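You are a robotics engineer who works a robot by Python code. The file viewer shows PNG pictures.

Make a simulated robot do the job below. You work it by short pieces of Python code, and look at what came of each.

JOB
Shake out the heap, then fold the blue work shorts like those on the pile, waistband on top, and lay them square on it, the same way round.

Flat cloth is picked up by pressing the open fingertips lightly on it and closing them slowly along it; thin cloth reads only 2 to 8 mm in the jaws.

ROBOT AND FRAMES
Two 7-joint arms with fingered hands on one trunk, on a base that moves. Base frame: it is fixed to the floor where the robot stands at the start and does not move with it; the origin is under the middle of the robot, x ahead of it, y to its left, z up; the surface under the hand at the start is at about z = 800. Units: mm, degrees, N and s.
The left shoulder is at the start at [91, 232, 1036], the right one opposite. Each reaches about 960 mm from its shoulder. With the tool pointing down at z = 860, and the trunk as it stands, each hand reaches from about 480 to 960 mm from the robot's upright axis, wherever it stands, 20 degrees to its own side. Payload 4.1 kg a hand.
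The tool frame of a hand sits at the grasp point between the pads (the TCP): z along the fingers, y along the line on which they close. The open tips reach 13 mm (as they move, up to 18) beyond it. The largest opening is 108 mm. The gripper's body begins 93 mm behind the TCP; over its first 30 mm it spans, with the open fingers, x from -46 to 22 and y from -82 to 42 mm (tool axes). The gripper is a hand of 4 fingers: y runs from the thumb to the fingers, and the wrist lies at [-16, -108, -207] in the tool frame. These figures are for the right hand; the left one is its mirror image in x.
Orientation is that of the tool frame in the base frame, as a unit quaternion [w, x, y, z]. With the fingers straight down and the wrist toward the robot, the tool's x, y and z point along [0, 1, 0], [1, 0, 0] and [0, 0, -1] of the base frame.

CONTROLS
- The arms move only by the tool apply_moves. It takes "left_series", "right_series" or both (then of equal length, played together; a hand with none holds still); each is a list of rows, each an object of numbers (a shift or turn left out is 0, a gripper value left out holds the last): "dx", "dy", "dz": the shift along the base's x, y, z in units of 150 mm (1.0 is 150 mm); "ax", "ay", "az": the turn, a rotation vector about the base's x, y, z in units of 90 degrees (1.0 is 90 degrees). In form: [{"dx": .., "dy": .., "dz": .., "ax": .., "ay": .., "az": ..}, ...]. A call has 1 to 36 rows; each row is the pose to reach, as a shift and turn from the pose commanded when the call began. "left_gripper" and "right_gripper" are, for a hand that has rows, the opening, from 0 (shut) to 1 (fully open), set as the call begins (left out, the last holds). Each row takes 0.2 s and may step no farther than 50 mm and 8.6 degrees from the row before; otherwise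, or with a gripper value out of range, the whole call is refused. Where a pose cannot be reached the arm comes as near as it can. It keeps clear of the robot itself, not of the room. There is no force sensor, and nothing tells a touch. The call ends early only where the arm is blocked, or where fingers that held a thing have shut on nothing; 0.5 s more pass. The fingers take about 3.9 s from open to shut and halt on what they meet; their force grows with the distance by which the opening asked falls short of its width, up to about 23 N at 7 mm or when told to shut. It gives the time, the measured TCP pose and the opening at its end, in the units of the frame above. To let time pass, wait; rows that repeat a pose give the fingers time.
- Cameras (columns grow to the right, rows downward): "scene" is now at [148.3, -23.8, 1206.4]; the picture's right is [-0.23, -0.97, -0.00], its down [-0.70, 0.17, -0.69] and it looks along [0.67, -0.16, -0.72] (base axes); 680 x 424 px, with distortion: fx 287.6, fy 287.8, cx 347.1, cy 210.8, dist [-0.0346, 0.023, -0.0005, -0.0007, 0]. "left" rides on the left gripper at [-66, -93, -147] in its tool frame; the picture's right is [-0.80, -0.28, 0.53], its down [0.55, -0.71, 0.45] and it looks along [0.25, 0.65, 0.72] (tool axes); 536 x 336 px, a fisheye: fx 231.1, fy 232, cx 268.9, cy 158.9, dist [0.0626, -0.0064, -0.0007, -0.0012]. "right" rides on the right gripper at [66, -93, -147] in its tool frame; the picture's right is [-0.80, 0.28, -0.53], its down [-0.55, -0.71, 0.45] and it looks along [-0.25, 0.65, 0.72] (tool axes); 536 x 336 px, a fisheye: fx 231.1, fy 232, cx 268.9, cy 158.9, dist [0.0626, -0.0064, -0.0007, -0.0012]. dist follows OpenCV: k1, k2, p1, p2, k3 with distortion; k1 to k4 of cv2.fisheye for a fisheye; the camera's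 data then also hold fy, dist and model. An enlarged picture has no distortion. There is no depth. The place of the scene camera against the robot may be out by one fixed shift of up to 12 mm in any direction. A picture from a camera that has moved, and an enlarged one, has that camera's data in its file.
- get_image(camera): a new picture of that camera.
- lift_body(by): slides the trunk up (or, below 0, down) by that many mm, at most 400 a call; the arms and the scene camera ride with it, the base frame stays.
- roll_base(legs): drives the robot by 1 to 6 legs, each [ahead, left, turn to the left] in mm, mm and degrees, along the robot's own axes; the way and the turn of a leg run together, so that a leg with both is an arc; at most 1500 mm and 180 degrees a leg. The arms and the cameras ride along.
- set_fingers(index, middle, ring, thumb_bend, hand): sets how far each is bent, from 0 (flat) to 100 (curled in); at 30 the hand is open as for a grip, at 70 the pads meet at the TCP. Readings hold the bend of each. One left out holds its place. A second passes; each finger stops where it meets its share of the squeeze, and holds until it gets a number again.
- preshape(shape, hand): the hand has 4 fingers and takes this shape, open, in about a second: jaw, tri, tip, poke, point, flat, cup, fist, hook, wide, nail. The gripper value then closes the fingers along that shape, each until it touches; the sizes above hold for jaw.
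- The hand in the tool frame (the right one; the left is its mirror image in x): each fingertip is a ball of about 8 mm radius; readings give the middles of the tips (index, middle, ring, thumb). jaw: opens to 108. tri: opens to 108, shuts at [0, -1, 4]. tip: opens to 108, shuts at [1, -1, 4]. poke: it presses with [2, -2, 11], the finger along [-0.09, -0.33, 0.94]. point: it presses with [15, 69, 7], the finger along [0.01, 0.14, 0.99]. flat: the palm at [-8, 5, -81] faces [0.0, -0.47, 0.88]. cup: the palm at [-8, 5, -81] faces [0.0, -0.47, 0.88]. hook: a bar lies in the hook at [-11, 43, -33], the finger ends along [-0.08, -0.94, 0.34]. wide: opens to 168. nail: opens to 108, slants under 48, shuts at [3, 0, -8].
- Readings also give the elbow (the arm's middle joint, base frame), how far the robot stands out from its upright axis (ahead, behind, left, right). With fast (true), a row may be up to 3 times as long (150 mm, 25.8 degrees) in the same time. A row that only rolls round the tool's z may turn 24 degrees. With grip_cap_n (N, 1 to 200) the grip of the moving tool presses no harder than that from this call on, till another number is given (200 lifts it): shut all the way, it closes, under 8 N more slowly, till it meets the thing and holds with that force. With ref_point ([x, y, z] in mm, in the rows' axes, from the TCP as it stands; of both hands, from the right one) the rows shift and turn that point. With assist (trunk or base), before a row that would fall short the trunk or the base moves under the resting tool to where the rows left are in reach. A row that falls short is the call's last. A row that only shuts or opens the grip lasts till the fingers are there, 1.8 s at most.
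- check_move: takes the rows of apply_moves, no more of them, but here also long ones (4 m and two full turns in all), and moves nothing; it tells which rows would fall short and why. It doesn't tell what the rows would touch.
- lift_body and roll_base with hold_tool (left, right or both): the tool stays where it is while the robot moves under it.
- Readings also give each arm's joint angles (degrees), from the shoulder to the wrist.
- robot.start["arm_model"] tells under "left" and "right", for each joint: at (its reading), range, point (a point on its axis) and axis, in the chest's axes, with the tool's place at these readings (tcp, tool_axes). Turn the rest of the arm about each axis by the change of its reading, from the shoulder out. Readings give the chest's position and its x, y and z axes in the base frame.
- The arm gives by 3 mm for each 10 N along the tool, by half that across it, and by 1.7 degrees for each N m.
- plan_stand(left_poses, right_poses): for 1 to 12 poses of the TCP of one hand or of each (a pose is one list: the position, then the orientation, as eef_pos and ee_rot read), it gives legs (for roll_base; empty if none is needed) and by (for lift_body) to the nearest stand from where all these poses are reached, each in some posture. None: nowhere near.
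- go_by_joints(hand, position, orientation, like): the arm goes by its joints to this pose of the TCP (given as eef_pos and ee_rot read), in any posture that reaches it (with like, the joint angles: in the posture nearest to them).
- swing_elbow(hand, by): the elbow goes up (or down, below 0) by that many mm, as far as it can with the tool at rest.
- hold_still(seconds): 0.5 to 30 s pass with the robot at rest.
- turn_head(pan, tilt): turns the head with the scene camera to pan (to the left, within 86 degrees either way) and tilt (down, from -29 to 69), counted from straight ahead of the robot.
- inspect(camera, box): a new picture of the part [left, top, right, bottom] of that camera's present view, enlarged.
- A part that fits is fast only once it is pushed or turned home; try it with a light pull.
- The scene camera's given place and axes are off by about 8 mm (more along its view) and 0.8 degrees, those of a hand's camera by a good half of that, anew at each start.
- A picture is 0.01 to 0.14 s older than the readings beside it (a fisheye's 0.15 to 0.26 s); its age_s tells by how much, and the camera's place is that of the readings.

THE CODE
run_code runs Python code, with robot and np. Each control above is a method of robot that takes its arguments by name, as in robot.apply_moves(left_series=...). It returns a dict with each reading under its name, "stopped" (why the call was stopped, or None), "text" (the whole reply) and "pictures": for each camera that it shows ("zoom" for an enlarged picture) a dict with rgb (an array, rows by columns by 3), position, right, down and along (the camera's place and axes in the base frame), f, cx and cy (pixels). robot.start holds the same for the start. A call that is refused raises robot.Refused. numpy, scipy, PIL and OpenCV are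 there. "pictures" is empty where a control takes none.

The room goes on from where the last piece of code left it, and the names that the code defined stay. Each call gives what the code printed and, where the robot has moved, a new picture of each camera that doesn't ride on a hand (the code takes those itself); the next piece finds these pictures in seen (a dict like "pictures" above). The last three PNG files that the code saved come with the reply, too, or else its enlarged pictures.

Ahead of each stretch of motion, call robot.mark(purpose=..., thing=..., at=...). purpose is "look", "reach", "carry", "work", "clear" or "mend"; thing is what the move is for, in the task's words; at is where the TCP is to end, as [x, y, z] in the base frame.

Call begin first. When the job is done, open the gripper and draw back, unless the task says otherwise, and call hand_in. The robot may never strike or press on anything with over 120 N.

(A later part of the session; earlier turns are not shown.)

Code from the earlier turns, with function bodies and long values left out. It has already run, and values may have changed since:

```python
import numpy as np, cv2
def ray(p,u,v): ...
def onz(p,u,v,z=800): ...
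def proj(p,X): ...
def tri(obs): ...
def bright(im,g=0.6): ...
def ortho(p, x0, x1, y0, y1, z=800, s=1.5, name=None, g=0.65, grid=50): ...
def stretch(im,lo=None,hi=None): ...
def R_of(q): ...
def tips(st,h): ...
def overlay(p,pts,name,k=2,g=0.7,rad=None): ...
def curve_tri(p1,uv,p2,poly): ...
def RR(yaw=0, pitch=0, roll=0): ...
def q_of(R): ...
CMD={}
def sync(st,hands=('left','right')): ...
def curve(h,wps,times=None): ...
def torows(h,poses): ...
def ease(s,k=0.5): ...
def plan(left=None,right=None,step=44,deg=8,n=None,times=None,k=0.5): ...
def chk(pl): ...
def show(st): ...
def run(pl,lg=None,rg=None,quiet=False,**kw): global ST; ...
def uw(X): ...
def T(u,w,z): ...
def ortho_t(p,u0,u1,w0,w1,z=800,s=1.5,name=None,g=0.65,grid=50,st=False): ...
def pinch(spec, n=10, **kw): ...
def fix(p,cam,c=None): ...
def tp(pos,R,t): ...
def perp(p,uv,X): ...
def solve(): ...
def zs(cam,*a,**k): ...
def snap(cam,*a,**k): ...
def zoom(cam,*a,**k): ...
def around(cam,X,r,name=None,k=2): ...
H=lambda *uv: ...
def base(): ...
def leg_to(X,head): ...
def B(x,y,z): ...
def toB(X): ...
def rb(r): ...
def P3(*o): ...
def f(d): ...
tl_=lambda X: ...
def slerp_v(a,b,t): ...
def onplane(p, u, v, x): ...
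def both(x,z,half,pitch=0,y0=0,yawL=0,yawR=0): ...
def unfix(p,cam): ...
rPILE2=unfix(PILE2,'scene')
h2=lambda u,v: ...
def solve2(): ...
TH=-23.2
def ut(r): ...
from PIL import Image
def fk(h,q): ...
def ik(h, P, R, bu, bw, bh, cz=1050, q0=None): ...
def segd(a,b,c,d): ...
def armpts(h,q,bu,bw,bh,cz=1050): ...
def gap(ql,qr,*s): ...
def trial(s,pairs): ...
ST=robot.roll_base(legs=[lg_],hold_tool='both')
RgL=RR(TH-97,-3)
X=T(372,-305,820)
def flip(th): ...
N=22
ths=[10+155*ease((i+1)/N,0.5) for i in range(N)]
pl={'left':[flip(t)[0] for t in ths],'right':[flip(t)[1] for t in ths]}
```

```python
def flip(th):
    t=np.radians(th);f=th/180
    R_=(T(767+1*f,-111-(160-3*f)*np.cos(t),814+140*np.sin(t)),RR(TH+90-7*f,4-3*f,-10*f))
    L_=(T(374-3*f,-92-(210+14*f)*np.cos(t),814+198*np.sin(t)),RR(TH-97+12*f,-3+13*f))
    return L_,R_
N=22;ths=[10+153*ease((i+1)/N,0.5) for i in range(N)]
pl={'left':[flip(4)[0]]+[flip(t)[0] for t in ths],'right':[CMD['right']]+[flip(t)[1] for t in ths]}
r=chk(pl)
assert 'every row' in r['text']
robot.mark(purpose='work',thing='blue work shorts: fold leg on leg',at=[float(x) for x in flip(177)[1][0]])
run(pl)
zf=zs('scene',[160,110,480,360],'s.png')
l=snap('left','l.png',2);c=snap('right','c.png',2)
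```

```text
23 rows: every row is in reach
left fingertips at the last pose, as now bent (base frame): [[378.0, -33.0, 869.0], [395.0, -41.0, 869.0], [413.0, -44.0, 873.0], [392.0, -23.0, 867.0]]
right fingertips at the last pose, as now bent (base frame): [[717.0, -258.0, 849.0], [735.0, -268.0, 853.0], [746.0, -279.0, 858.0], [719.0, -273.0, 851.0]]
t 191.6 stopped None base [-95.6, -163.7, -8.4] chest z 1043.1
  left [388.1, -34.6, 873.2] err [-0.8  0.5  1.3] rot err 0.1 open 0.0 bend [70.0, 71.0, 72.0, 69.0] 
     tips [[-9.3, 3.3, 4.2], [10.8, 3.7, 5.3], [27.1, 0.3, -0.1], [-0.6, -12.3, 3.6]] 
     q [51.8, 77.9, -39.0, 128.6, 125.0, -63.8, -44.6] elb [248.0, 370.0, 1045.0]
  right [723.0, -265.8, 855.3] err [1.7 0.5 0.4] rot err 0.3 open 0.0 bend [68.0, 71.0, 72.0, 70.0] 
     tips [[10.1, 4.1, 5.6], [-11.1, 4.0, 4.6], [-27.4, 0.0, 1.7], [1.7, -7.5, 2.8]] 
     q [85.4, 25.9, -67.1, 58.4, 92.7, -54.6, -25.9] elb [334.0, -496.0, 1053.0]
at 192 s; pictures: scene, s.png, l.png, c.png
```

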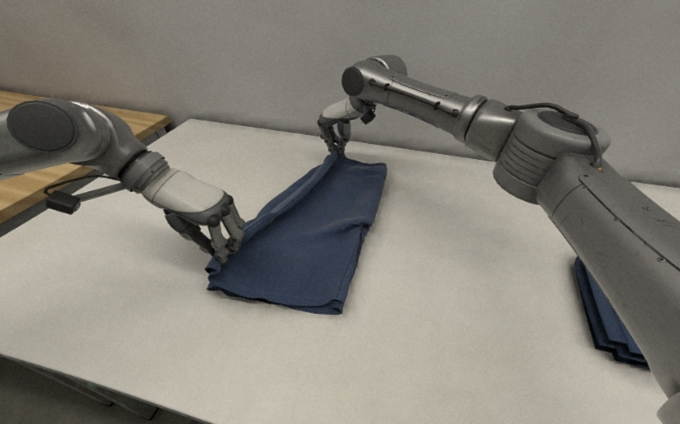

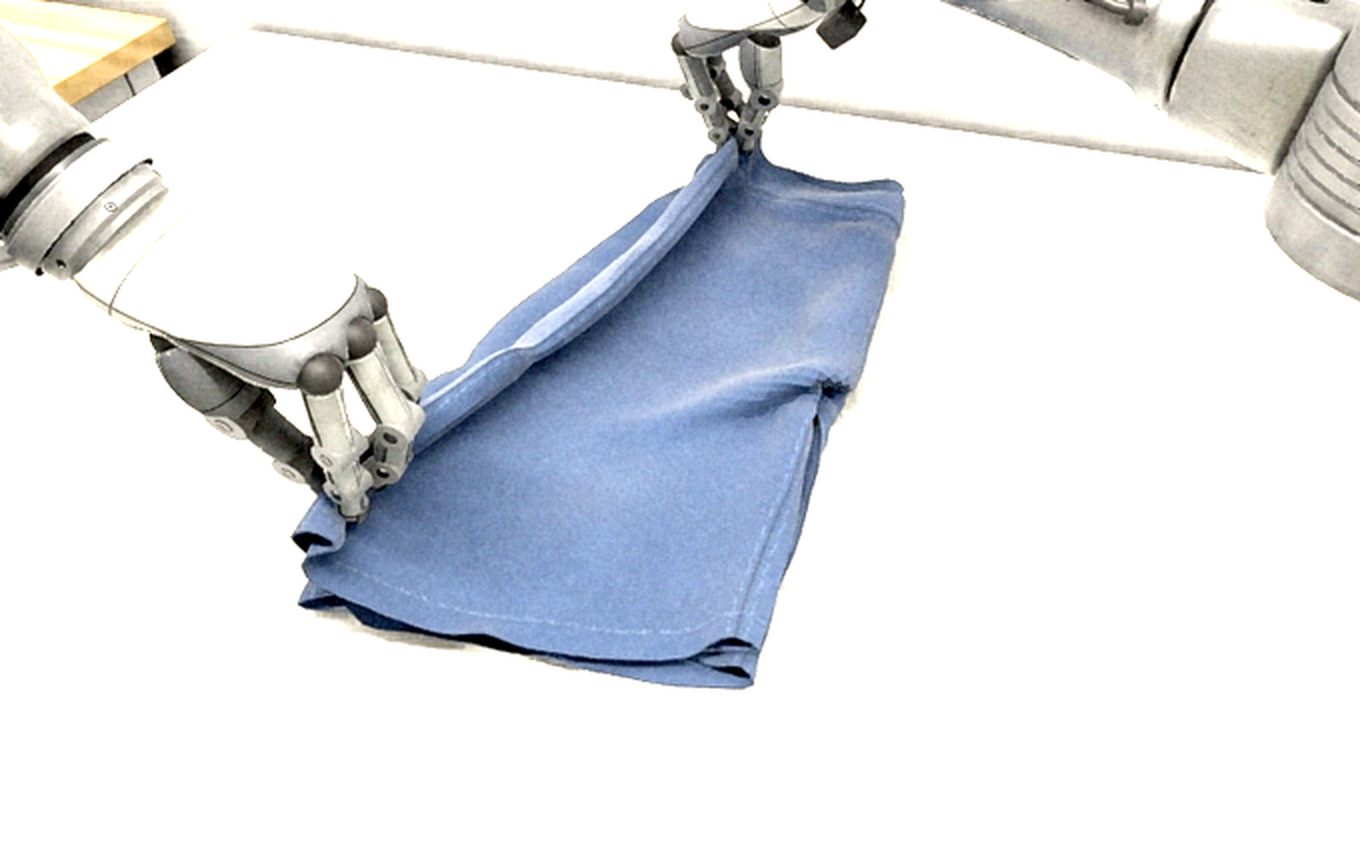

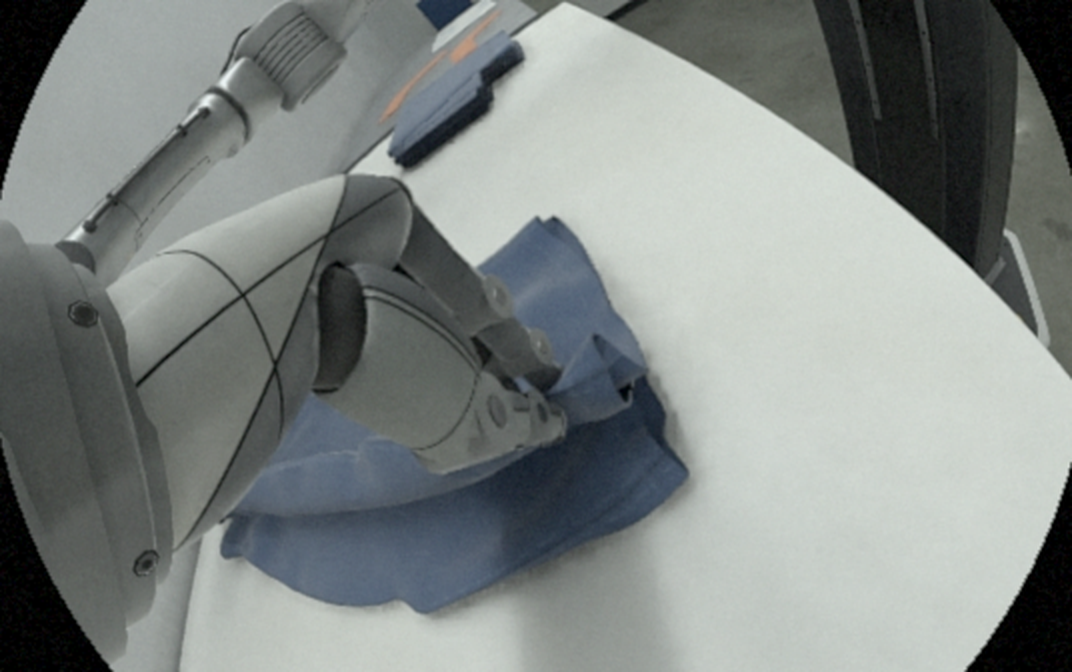

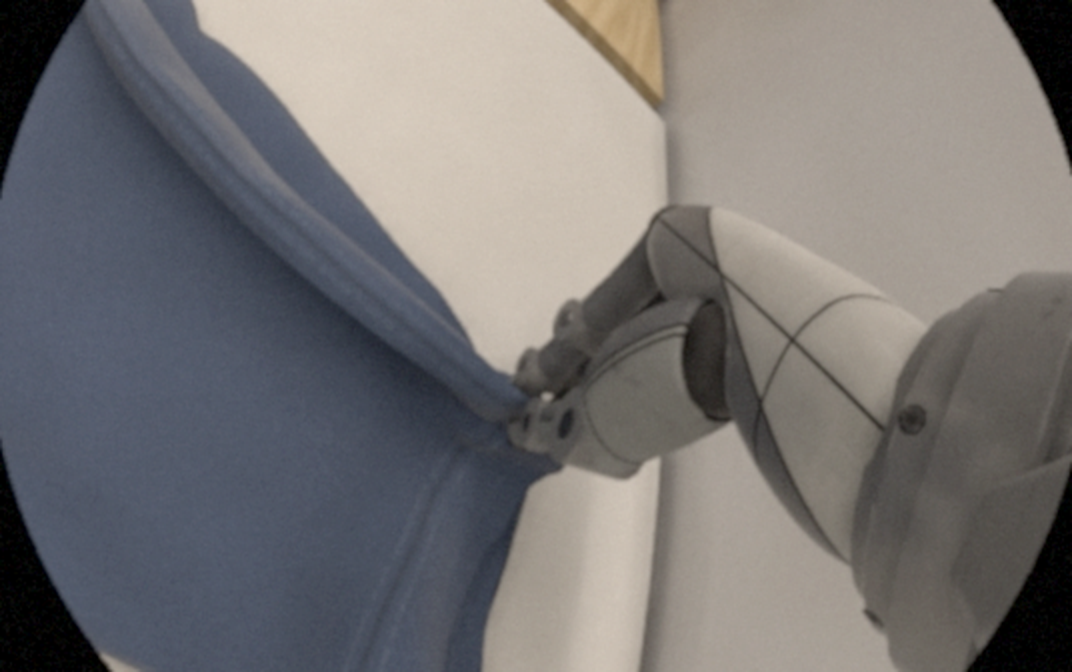

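```python
ortho_t(zf,280,860,-200,250,z=810,s=1.8,name='a.png',st=True)
l=around('left',T(450,120,840),110,'l.png'); c=around('right',T(620,70,840),110,'c.png')
```

```text
at 192 s; pictures: a.png, l.png, c.png
```

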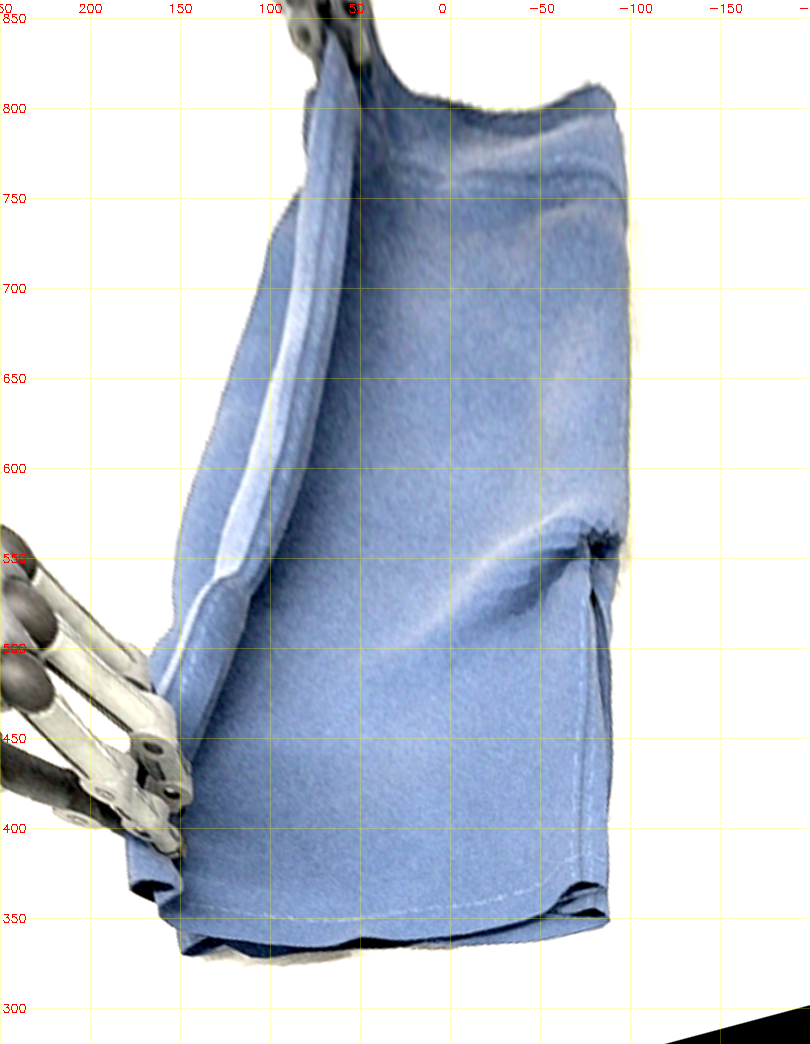

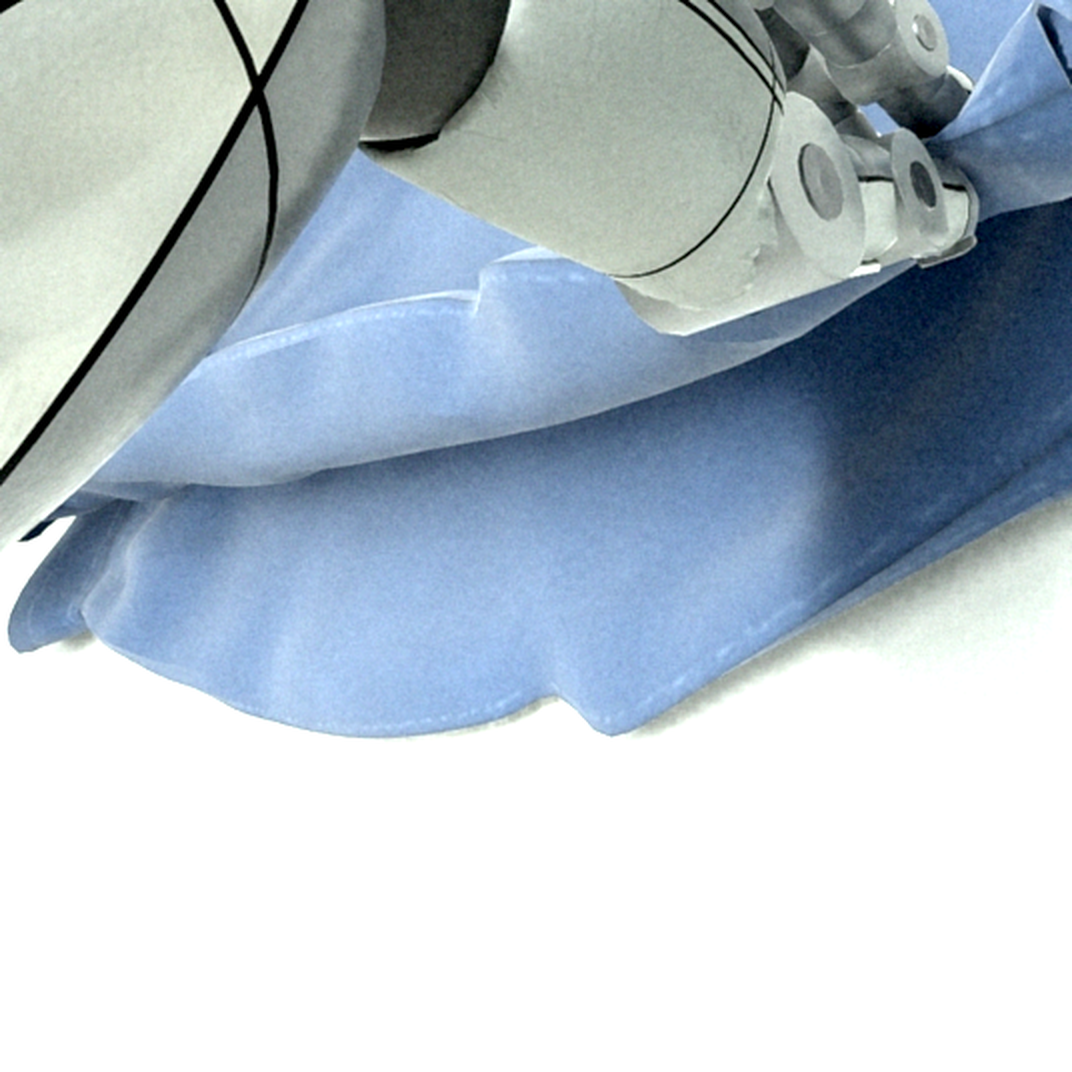

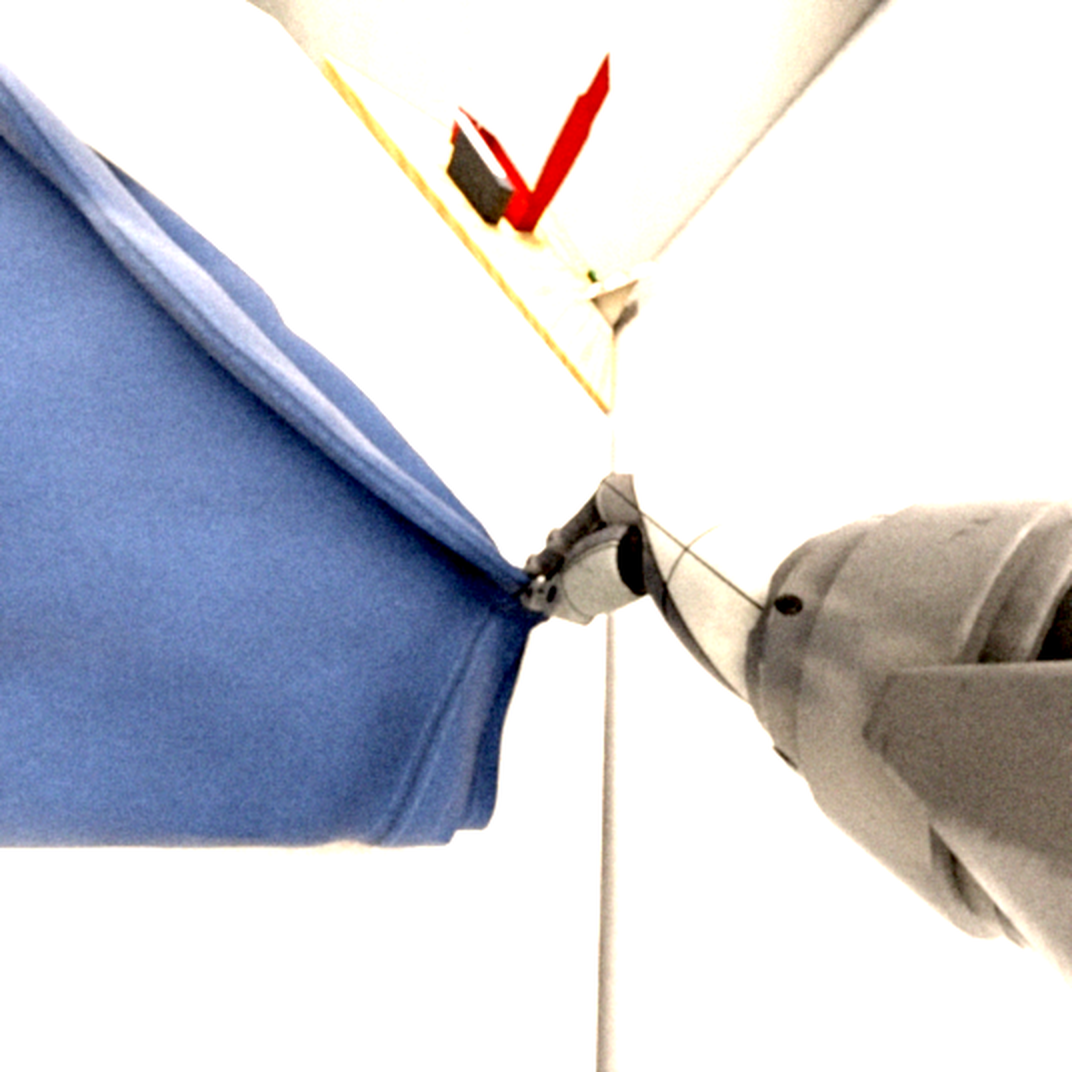

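```python
Le=(T(372,141,829),RR(TH-87,27));Re=(T(770,59,826),RR(TH+78,-12,-15))
pl=plan(left=[Le],right=[Re],n=4,deg=6)
r=chk({'left':pl['left']+[Le],'right':pl['right']+[(T(770,95,845),RR(TH+76,-4,-15))]})
assert 'every row' in r['text']
run(pl)
zf=zs('scene',[160,110,480,360],'s.png')
l=snap('left','l.png',2);c=snap('right','c.png',2)
```

```text
5 rows: every row is in reach
left fingertips at the last pose, as now bent (base frame): [[386.0, -18.0, 827.0], [405.0, -25.0, 827.0], [422.0, -26.0, 830.0], [400.0, -8.0, 821.0]]
right fingertips at the last pose, as now bent (base frame): [[742.0, -208.0, 837.0], [758.0, -220.0, 844.0], [768.0, -232.0, 851.0], [741.0, -222.0, 843.0]]
t 193.2 stopped None base [-95.6, -163.7, -8.4] chest z 1042.6
  left [396.8, -16.6, 830.9] err [-0.7  0.3  1.9] rot err 0.2 open 0.0 bend [70.0, 71.0, 72.0, 69.0] 
     tips [[-9.3, 3.3, 4.2], [9.2, 3.2, 5.8], [27.1, 0.3, -0.1], [-1.6, -11.0, 4.4]] 
     q [37.1, 75.8, -33.2, 116.8, 140.9, -63.7, -68.7] elb [220.0, 383.0, 993.1]
  right [732.5, -248.8, 827.0] err [1.5 0.3 1. ] rot err 0.1 open 0.0 bend [68.0, 71.0, 72.0, 70.0] 
     tips [[10.1, 4.1, 5.6], [-11.1, 4.0, 4.6], [-27.4, 0.0, 1.7], [1.7, -7.5, 2.8]] 
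     q [90.0, 15.5, -76.4, 47.8, 83.3, -59.0, -14.3] elb [344.0, -421.0, 1058.0]
at 194 s; pictures: scene, s.png, l.png, c.png
```

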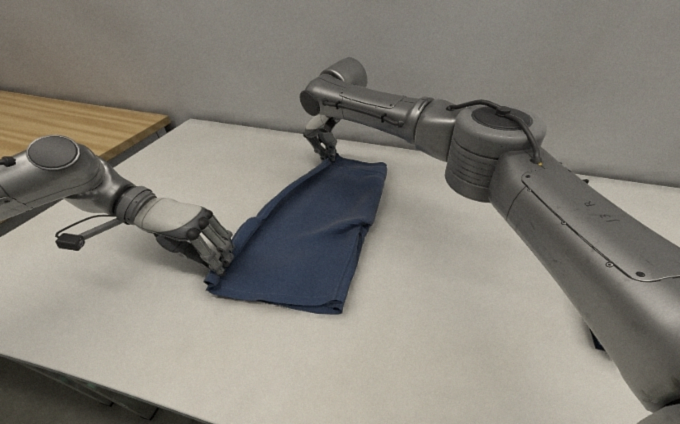

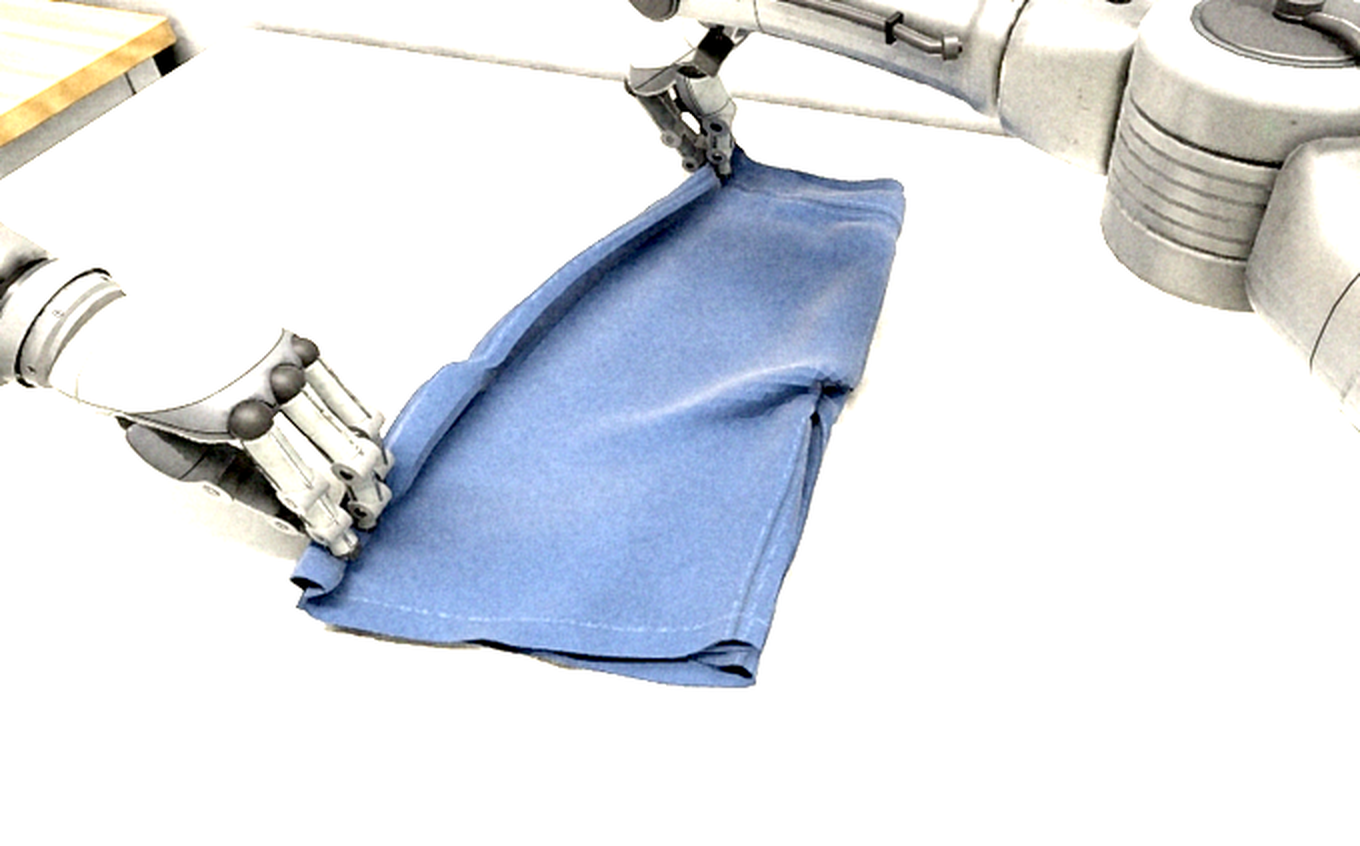

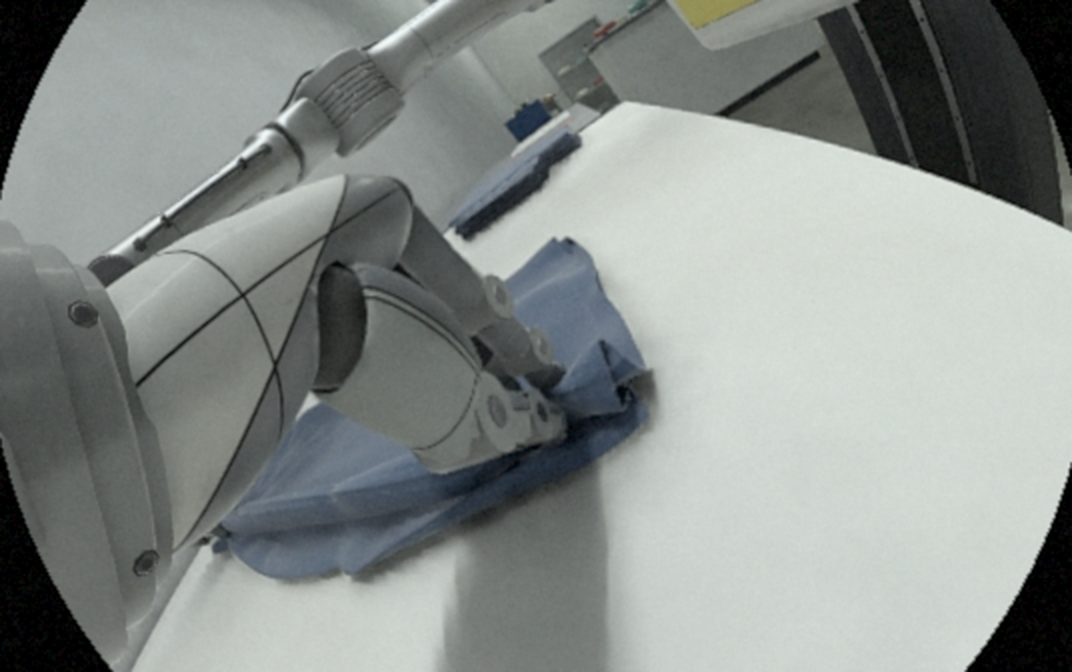

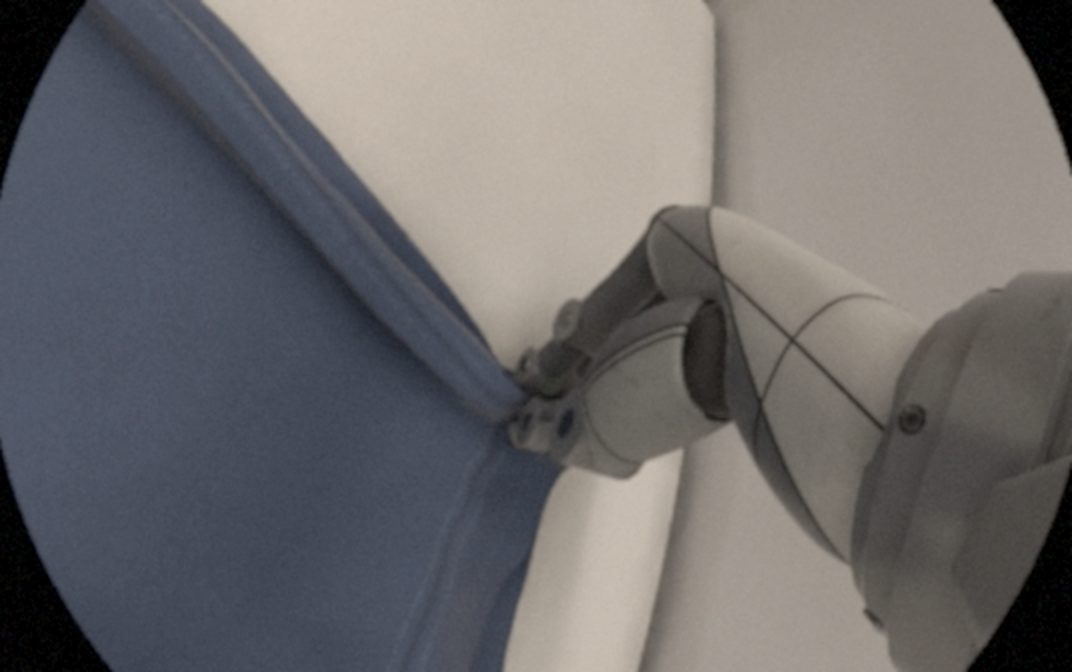

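```python
robot.mark(purpose='clear',thing='side edge of the blue work shorts',at=[float(x) for x in T(770,110,880)])
Lr=[];Rr=[]
for i,(dw,dz) in enumerate([(2,0),(5,0),(9,0),(13,0),(18,0),(24,0),(33,0),(45,0),(58,3),(68,16),(72,38),(72,55)]):
    Lr.append((T(372,141+dw,829+dz),RR(TH-87,27-1.2*i)))
for i,(dw,dz) in enumerate([(2,0),(5,0),(9,0),(13,0),(18,0),(24,0),(32,0),(42,0),(52,3),(60,14),(62,34),(60,54)]):
    Rr.append((T(770,59+dw,826+dz),RR(TH+78-0.4*i,min(4,-12+1.8*i),-15)))
pl={'left':Lr,'right':Rr};r=chk(pl)
assert 'every row' in r['text']
run(pl,lg=0.45,rg=0.45)
zf=zs('scene',[160,110,480,360],'s.png');ortho_t(zf,280,860,-200,250,z=810,s=1.8,name='a.png',st=True)
c=snap('right','c.png',2)
```

```text
12 rows: every row is in reach
left fingertips at the last pose, as now bent (base frame): [[415.0, 49.0, 881.0], [433.0, 42.0, 880.0], [450.0, 41.0, 885.0], [427.0, 59.0, 879.0]]
right fingertips at the last pose, as now bent (base frame): [[752.0, -185.0, 873.0], [768.0, -198.0, 879.0], [776.0, -211.0, 886.0], [751.0, -200.0, 876.0]]
t 196.4 stopped None base [-95.6, -163.7, -8.4] chest z 1043.2
  left [425.0, 49.4, 885.2] err [-0.8  0.2  1.2] rot err 0.3 open 49.0 bend [52.0, 52.0, 52.0, 51.0] 
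     tips [[-9.1, 32.0, 4.3], [9.6, 32.0, 3.9], [28.4, 31.8, -0.4], [3.2, -32.8, 2.8]] 
     q [45.3, 83.0, -32.7, 114.2, 138.2, -74.0, -63.1] elb [214.0, 392.0, 1053.0]
  right [756.6, -193.5, 880.0] err [2.  0.5 0. ] rot err 0.5 open 48.7 bend [52.0, 52.0, 52.0, 52.0] 
     tips [[9.2, 31.2, 4.3], [-10.2, 32.5, 3.8], [-26.3, 31.9, -0.2], [-3.5, -32.8, 2.8]] 
     q [90.5, 16.9, -72.8, 52.4, 80.5, -47.9, -8.2] elb [344.0, -429.0, 1067.0]
at 196 s; pictures: scene, s.png, a.png, c.png
```

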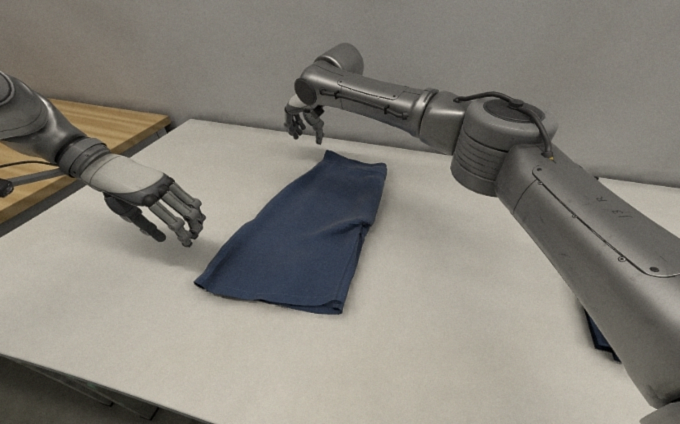

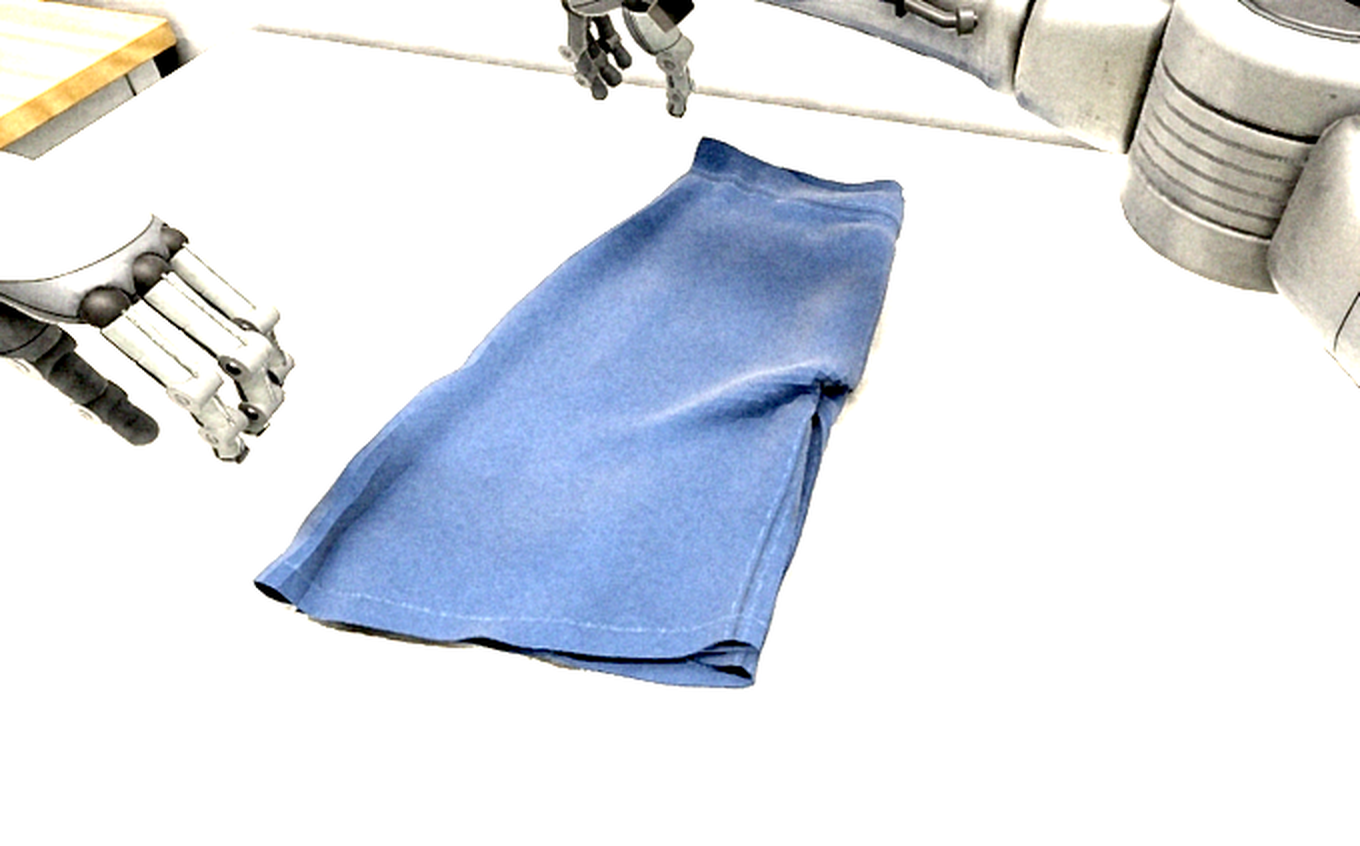

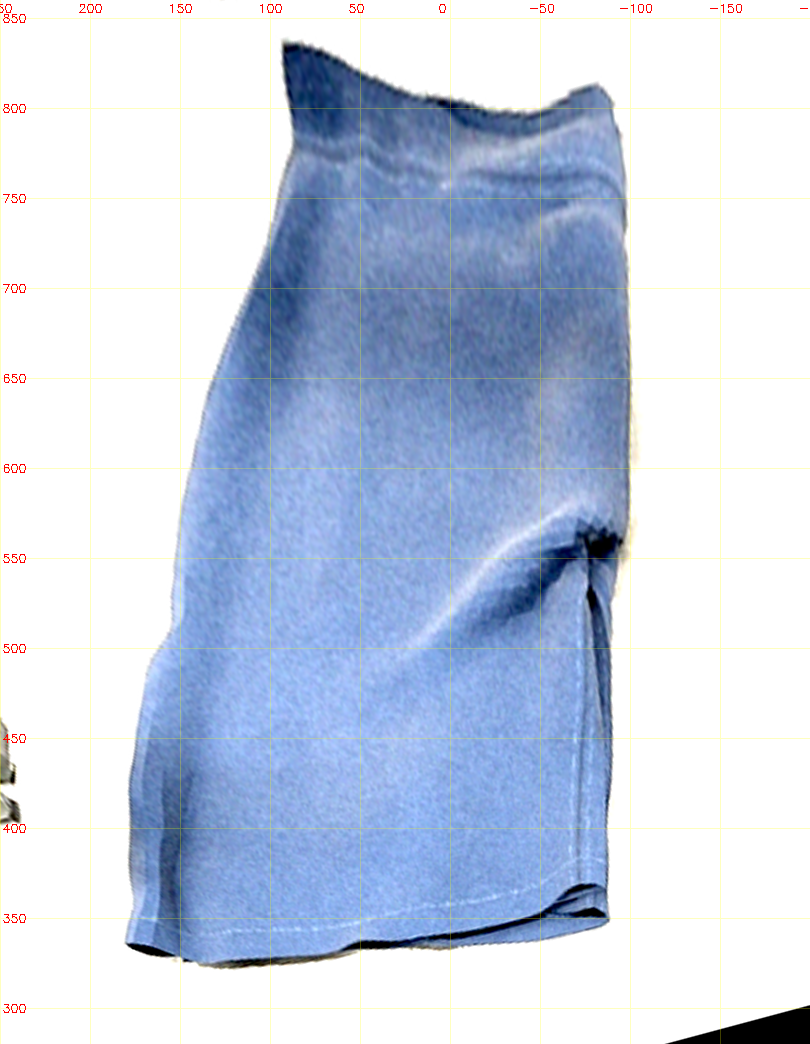

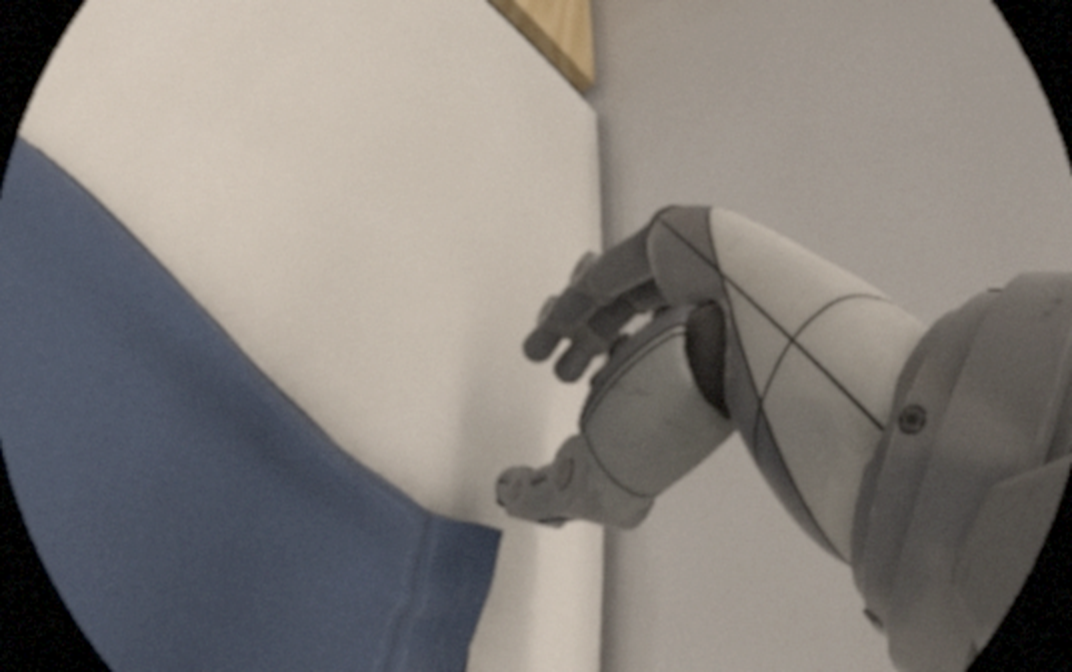

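```python
print(rPILE2.keys(), rPILE2['position'])
Pq=fix(rPILE2,'scene')
Image.fromarray(stretch(Pq['rgb'])).resize((Pq['rgb'].shape[1]*2,Pq['rgb'].shape[0]*2),Image.LANCZOS).save('p.png')
ortho_t(Pq,280,680,-820,-420,z=840,s=2.4,name='a.png',st=True)
l=around('left',T(470,-620,830),200,'l.png')
```

```text
dict_keys(['position', 'right', 'down', 'along', 'f', 'cx', 'cy', 'age_s', 'rgb']) [-150.6   13.4 1483.1]
at 196 s; pictures: p.png, a.png, l.png
```

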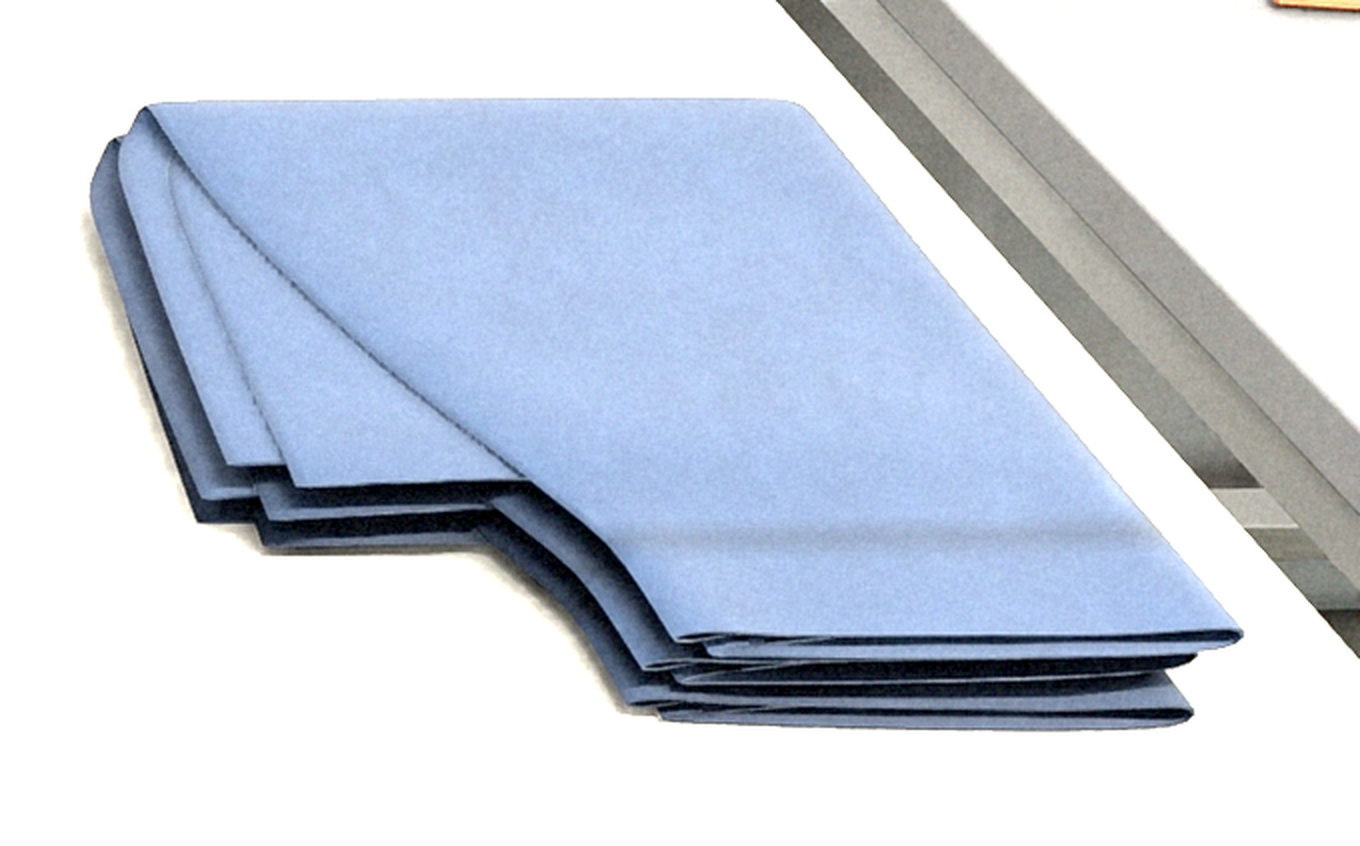

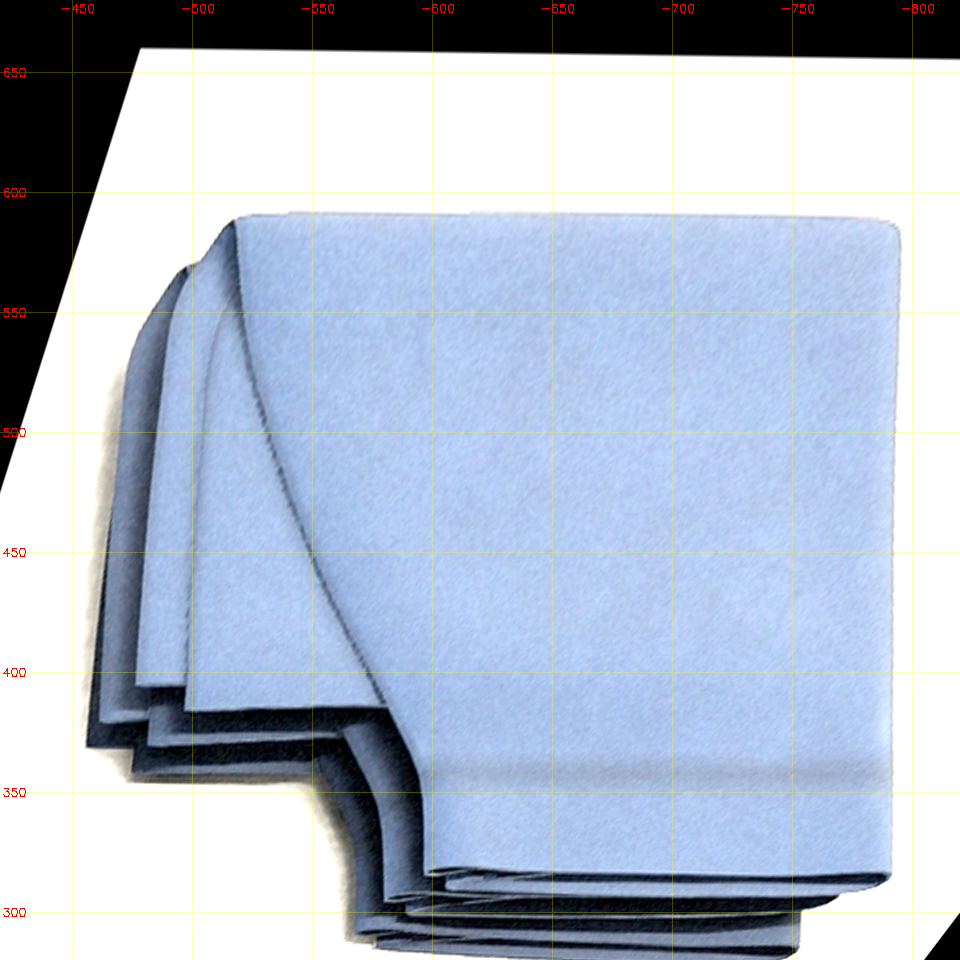

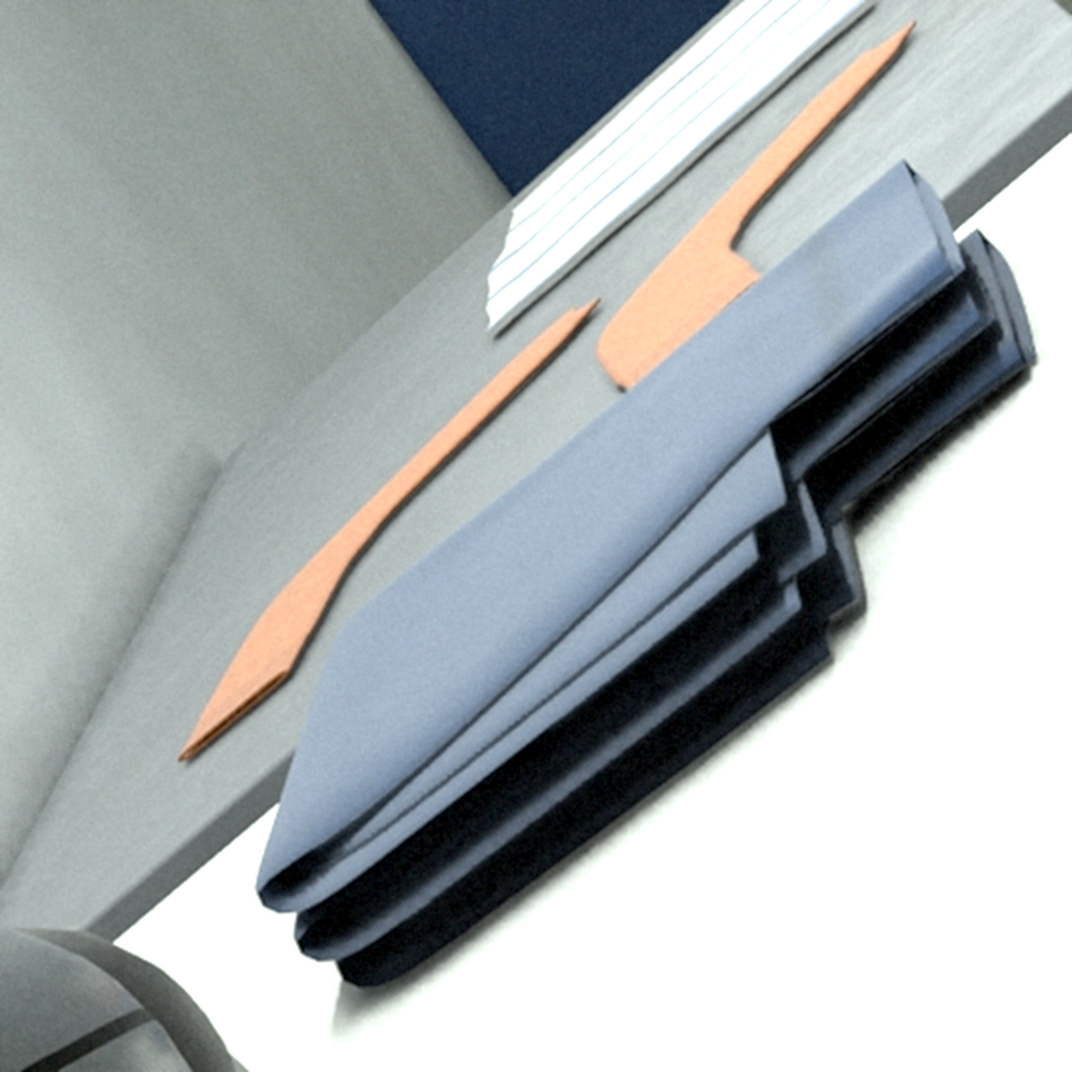

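```python
LP=l
for n,p1,p2 in [('waist right',(1242,634),(906,162)),('waist left',(678,637),(952,268)),('fold left',(146,110),(258,890)),('hem top leg',(297,487),(788,503)),('hem low leg',(228,464),(758,560)),('bottom hem',(197,521),(832,657)),('fold right',(797,103),(345,622)),('band seam left',(608,538),(850,345))]:
    print(n,ut(tri([(Pq,*H(*p1)),(LP,*H(*p2))])))
```

```text
waist right ([310.9, -784.5, 845.7], [0.7, 0.7])
waist left ([315.0, -596.9, 842.2], [0.3, 0.3])
fold left ([579.7, -512.3, 847.1], [1.6, 1.6])
hem top leg ([384.2, -497.9, 839.6], [0.2, 0.2])
hem low leg ([397.8, -479.4, 836.6], [0.4, 0.4])
bottom hem ([397.5, -478.6, 804.6], [0.1, 0.1])
fold right ([571.6, -779.1, 852.6], [0.1, 0.1])
band seam left ([352.6, -590.9, 845.8], [1.3, 1.3])
at 196 s; pictures: none, as the robot has not moved
```

```python
s=(-70,-10,0)
trial(s,[((778,55,815,-22,-2),(772,-72,815,22,-2)),((620,55,1005,-22,5),(615,-72,1005,22,5))])
trial((-270,-10,0),[((420,55,1005,-22,5),(415,-72,1005,22,5)),((290,55,835,-22,25),(290,-72,835,22,25))])
lg_=leg_to(T(s[0],s[1],0),TH+s[2]);print(lg_)
robot.mark(purpose='reach',thing='waistband of the blue work shorts',at=[float(x) for x in T(775,-72,815)])
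ST=robot.roll_base(legs=[lg_]);sync(ST);hd=base()[1];print(uw(base()[0]),hd-TH,ST['stopped'])
print(uw(CMD['left'][0]),uw(CMD['right'][0]))
zf=zs('scene',[220,120,480,330],'s.png');ortho_t(zf,280,860,-200,250,z=810,s=1.8,name='a.png',st=True)
c=around('right',T(770,0,815),120,'c.png')
```

```text
stand (-70, -10, 0)
  L [ 74.  26. -59.  62.  59. -62.  28.] 0.0 0.0  R [ 80.  31. -73.  66.  67. -55.  35.] 0.0 0.0 gap 121
  L [ 77.  45. -49. 110.  59. -84.  53.] 0.0 0.0  R [ 86.  53. -65. 112.  65. -73.  60.] 0.0 0.0 gap 129
stand (-270, -10, 0)
  L [ 73.  42. -44. 109.  56. -89.  50.] 0.0 0.0  R [ 85.  52. -62. 112.  64. -75.  59.] 0.0 0.0 gap 137
  L [ 37.  41. -55. 138.   4. -80.  61.] 0.0 0.0  R [ 49.  50. -69. 138.   3. -76.  77.] 0.0 0.0 gap 126
[-23.354047019738353, 183.15282356964295, -14.800000000000011]
[-69.7  -9.3   0. ] -0.40000000000000213 None
[415.5 273.8 886. ] [777.9  78.8 880.5]
at 198 s; pictures: scene, s.png, a.png, c.png
```

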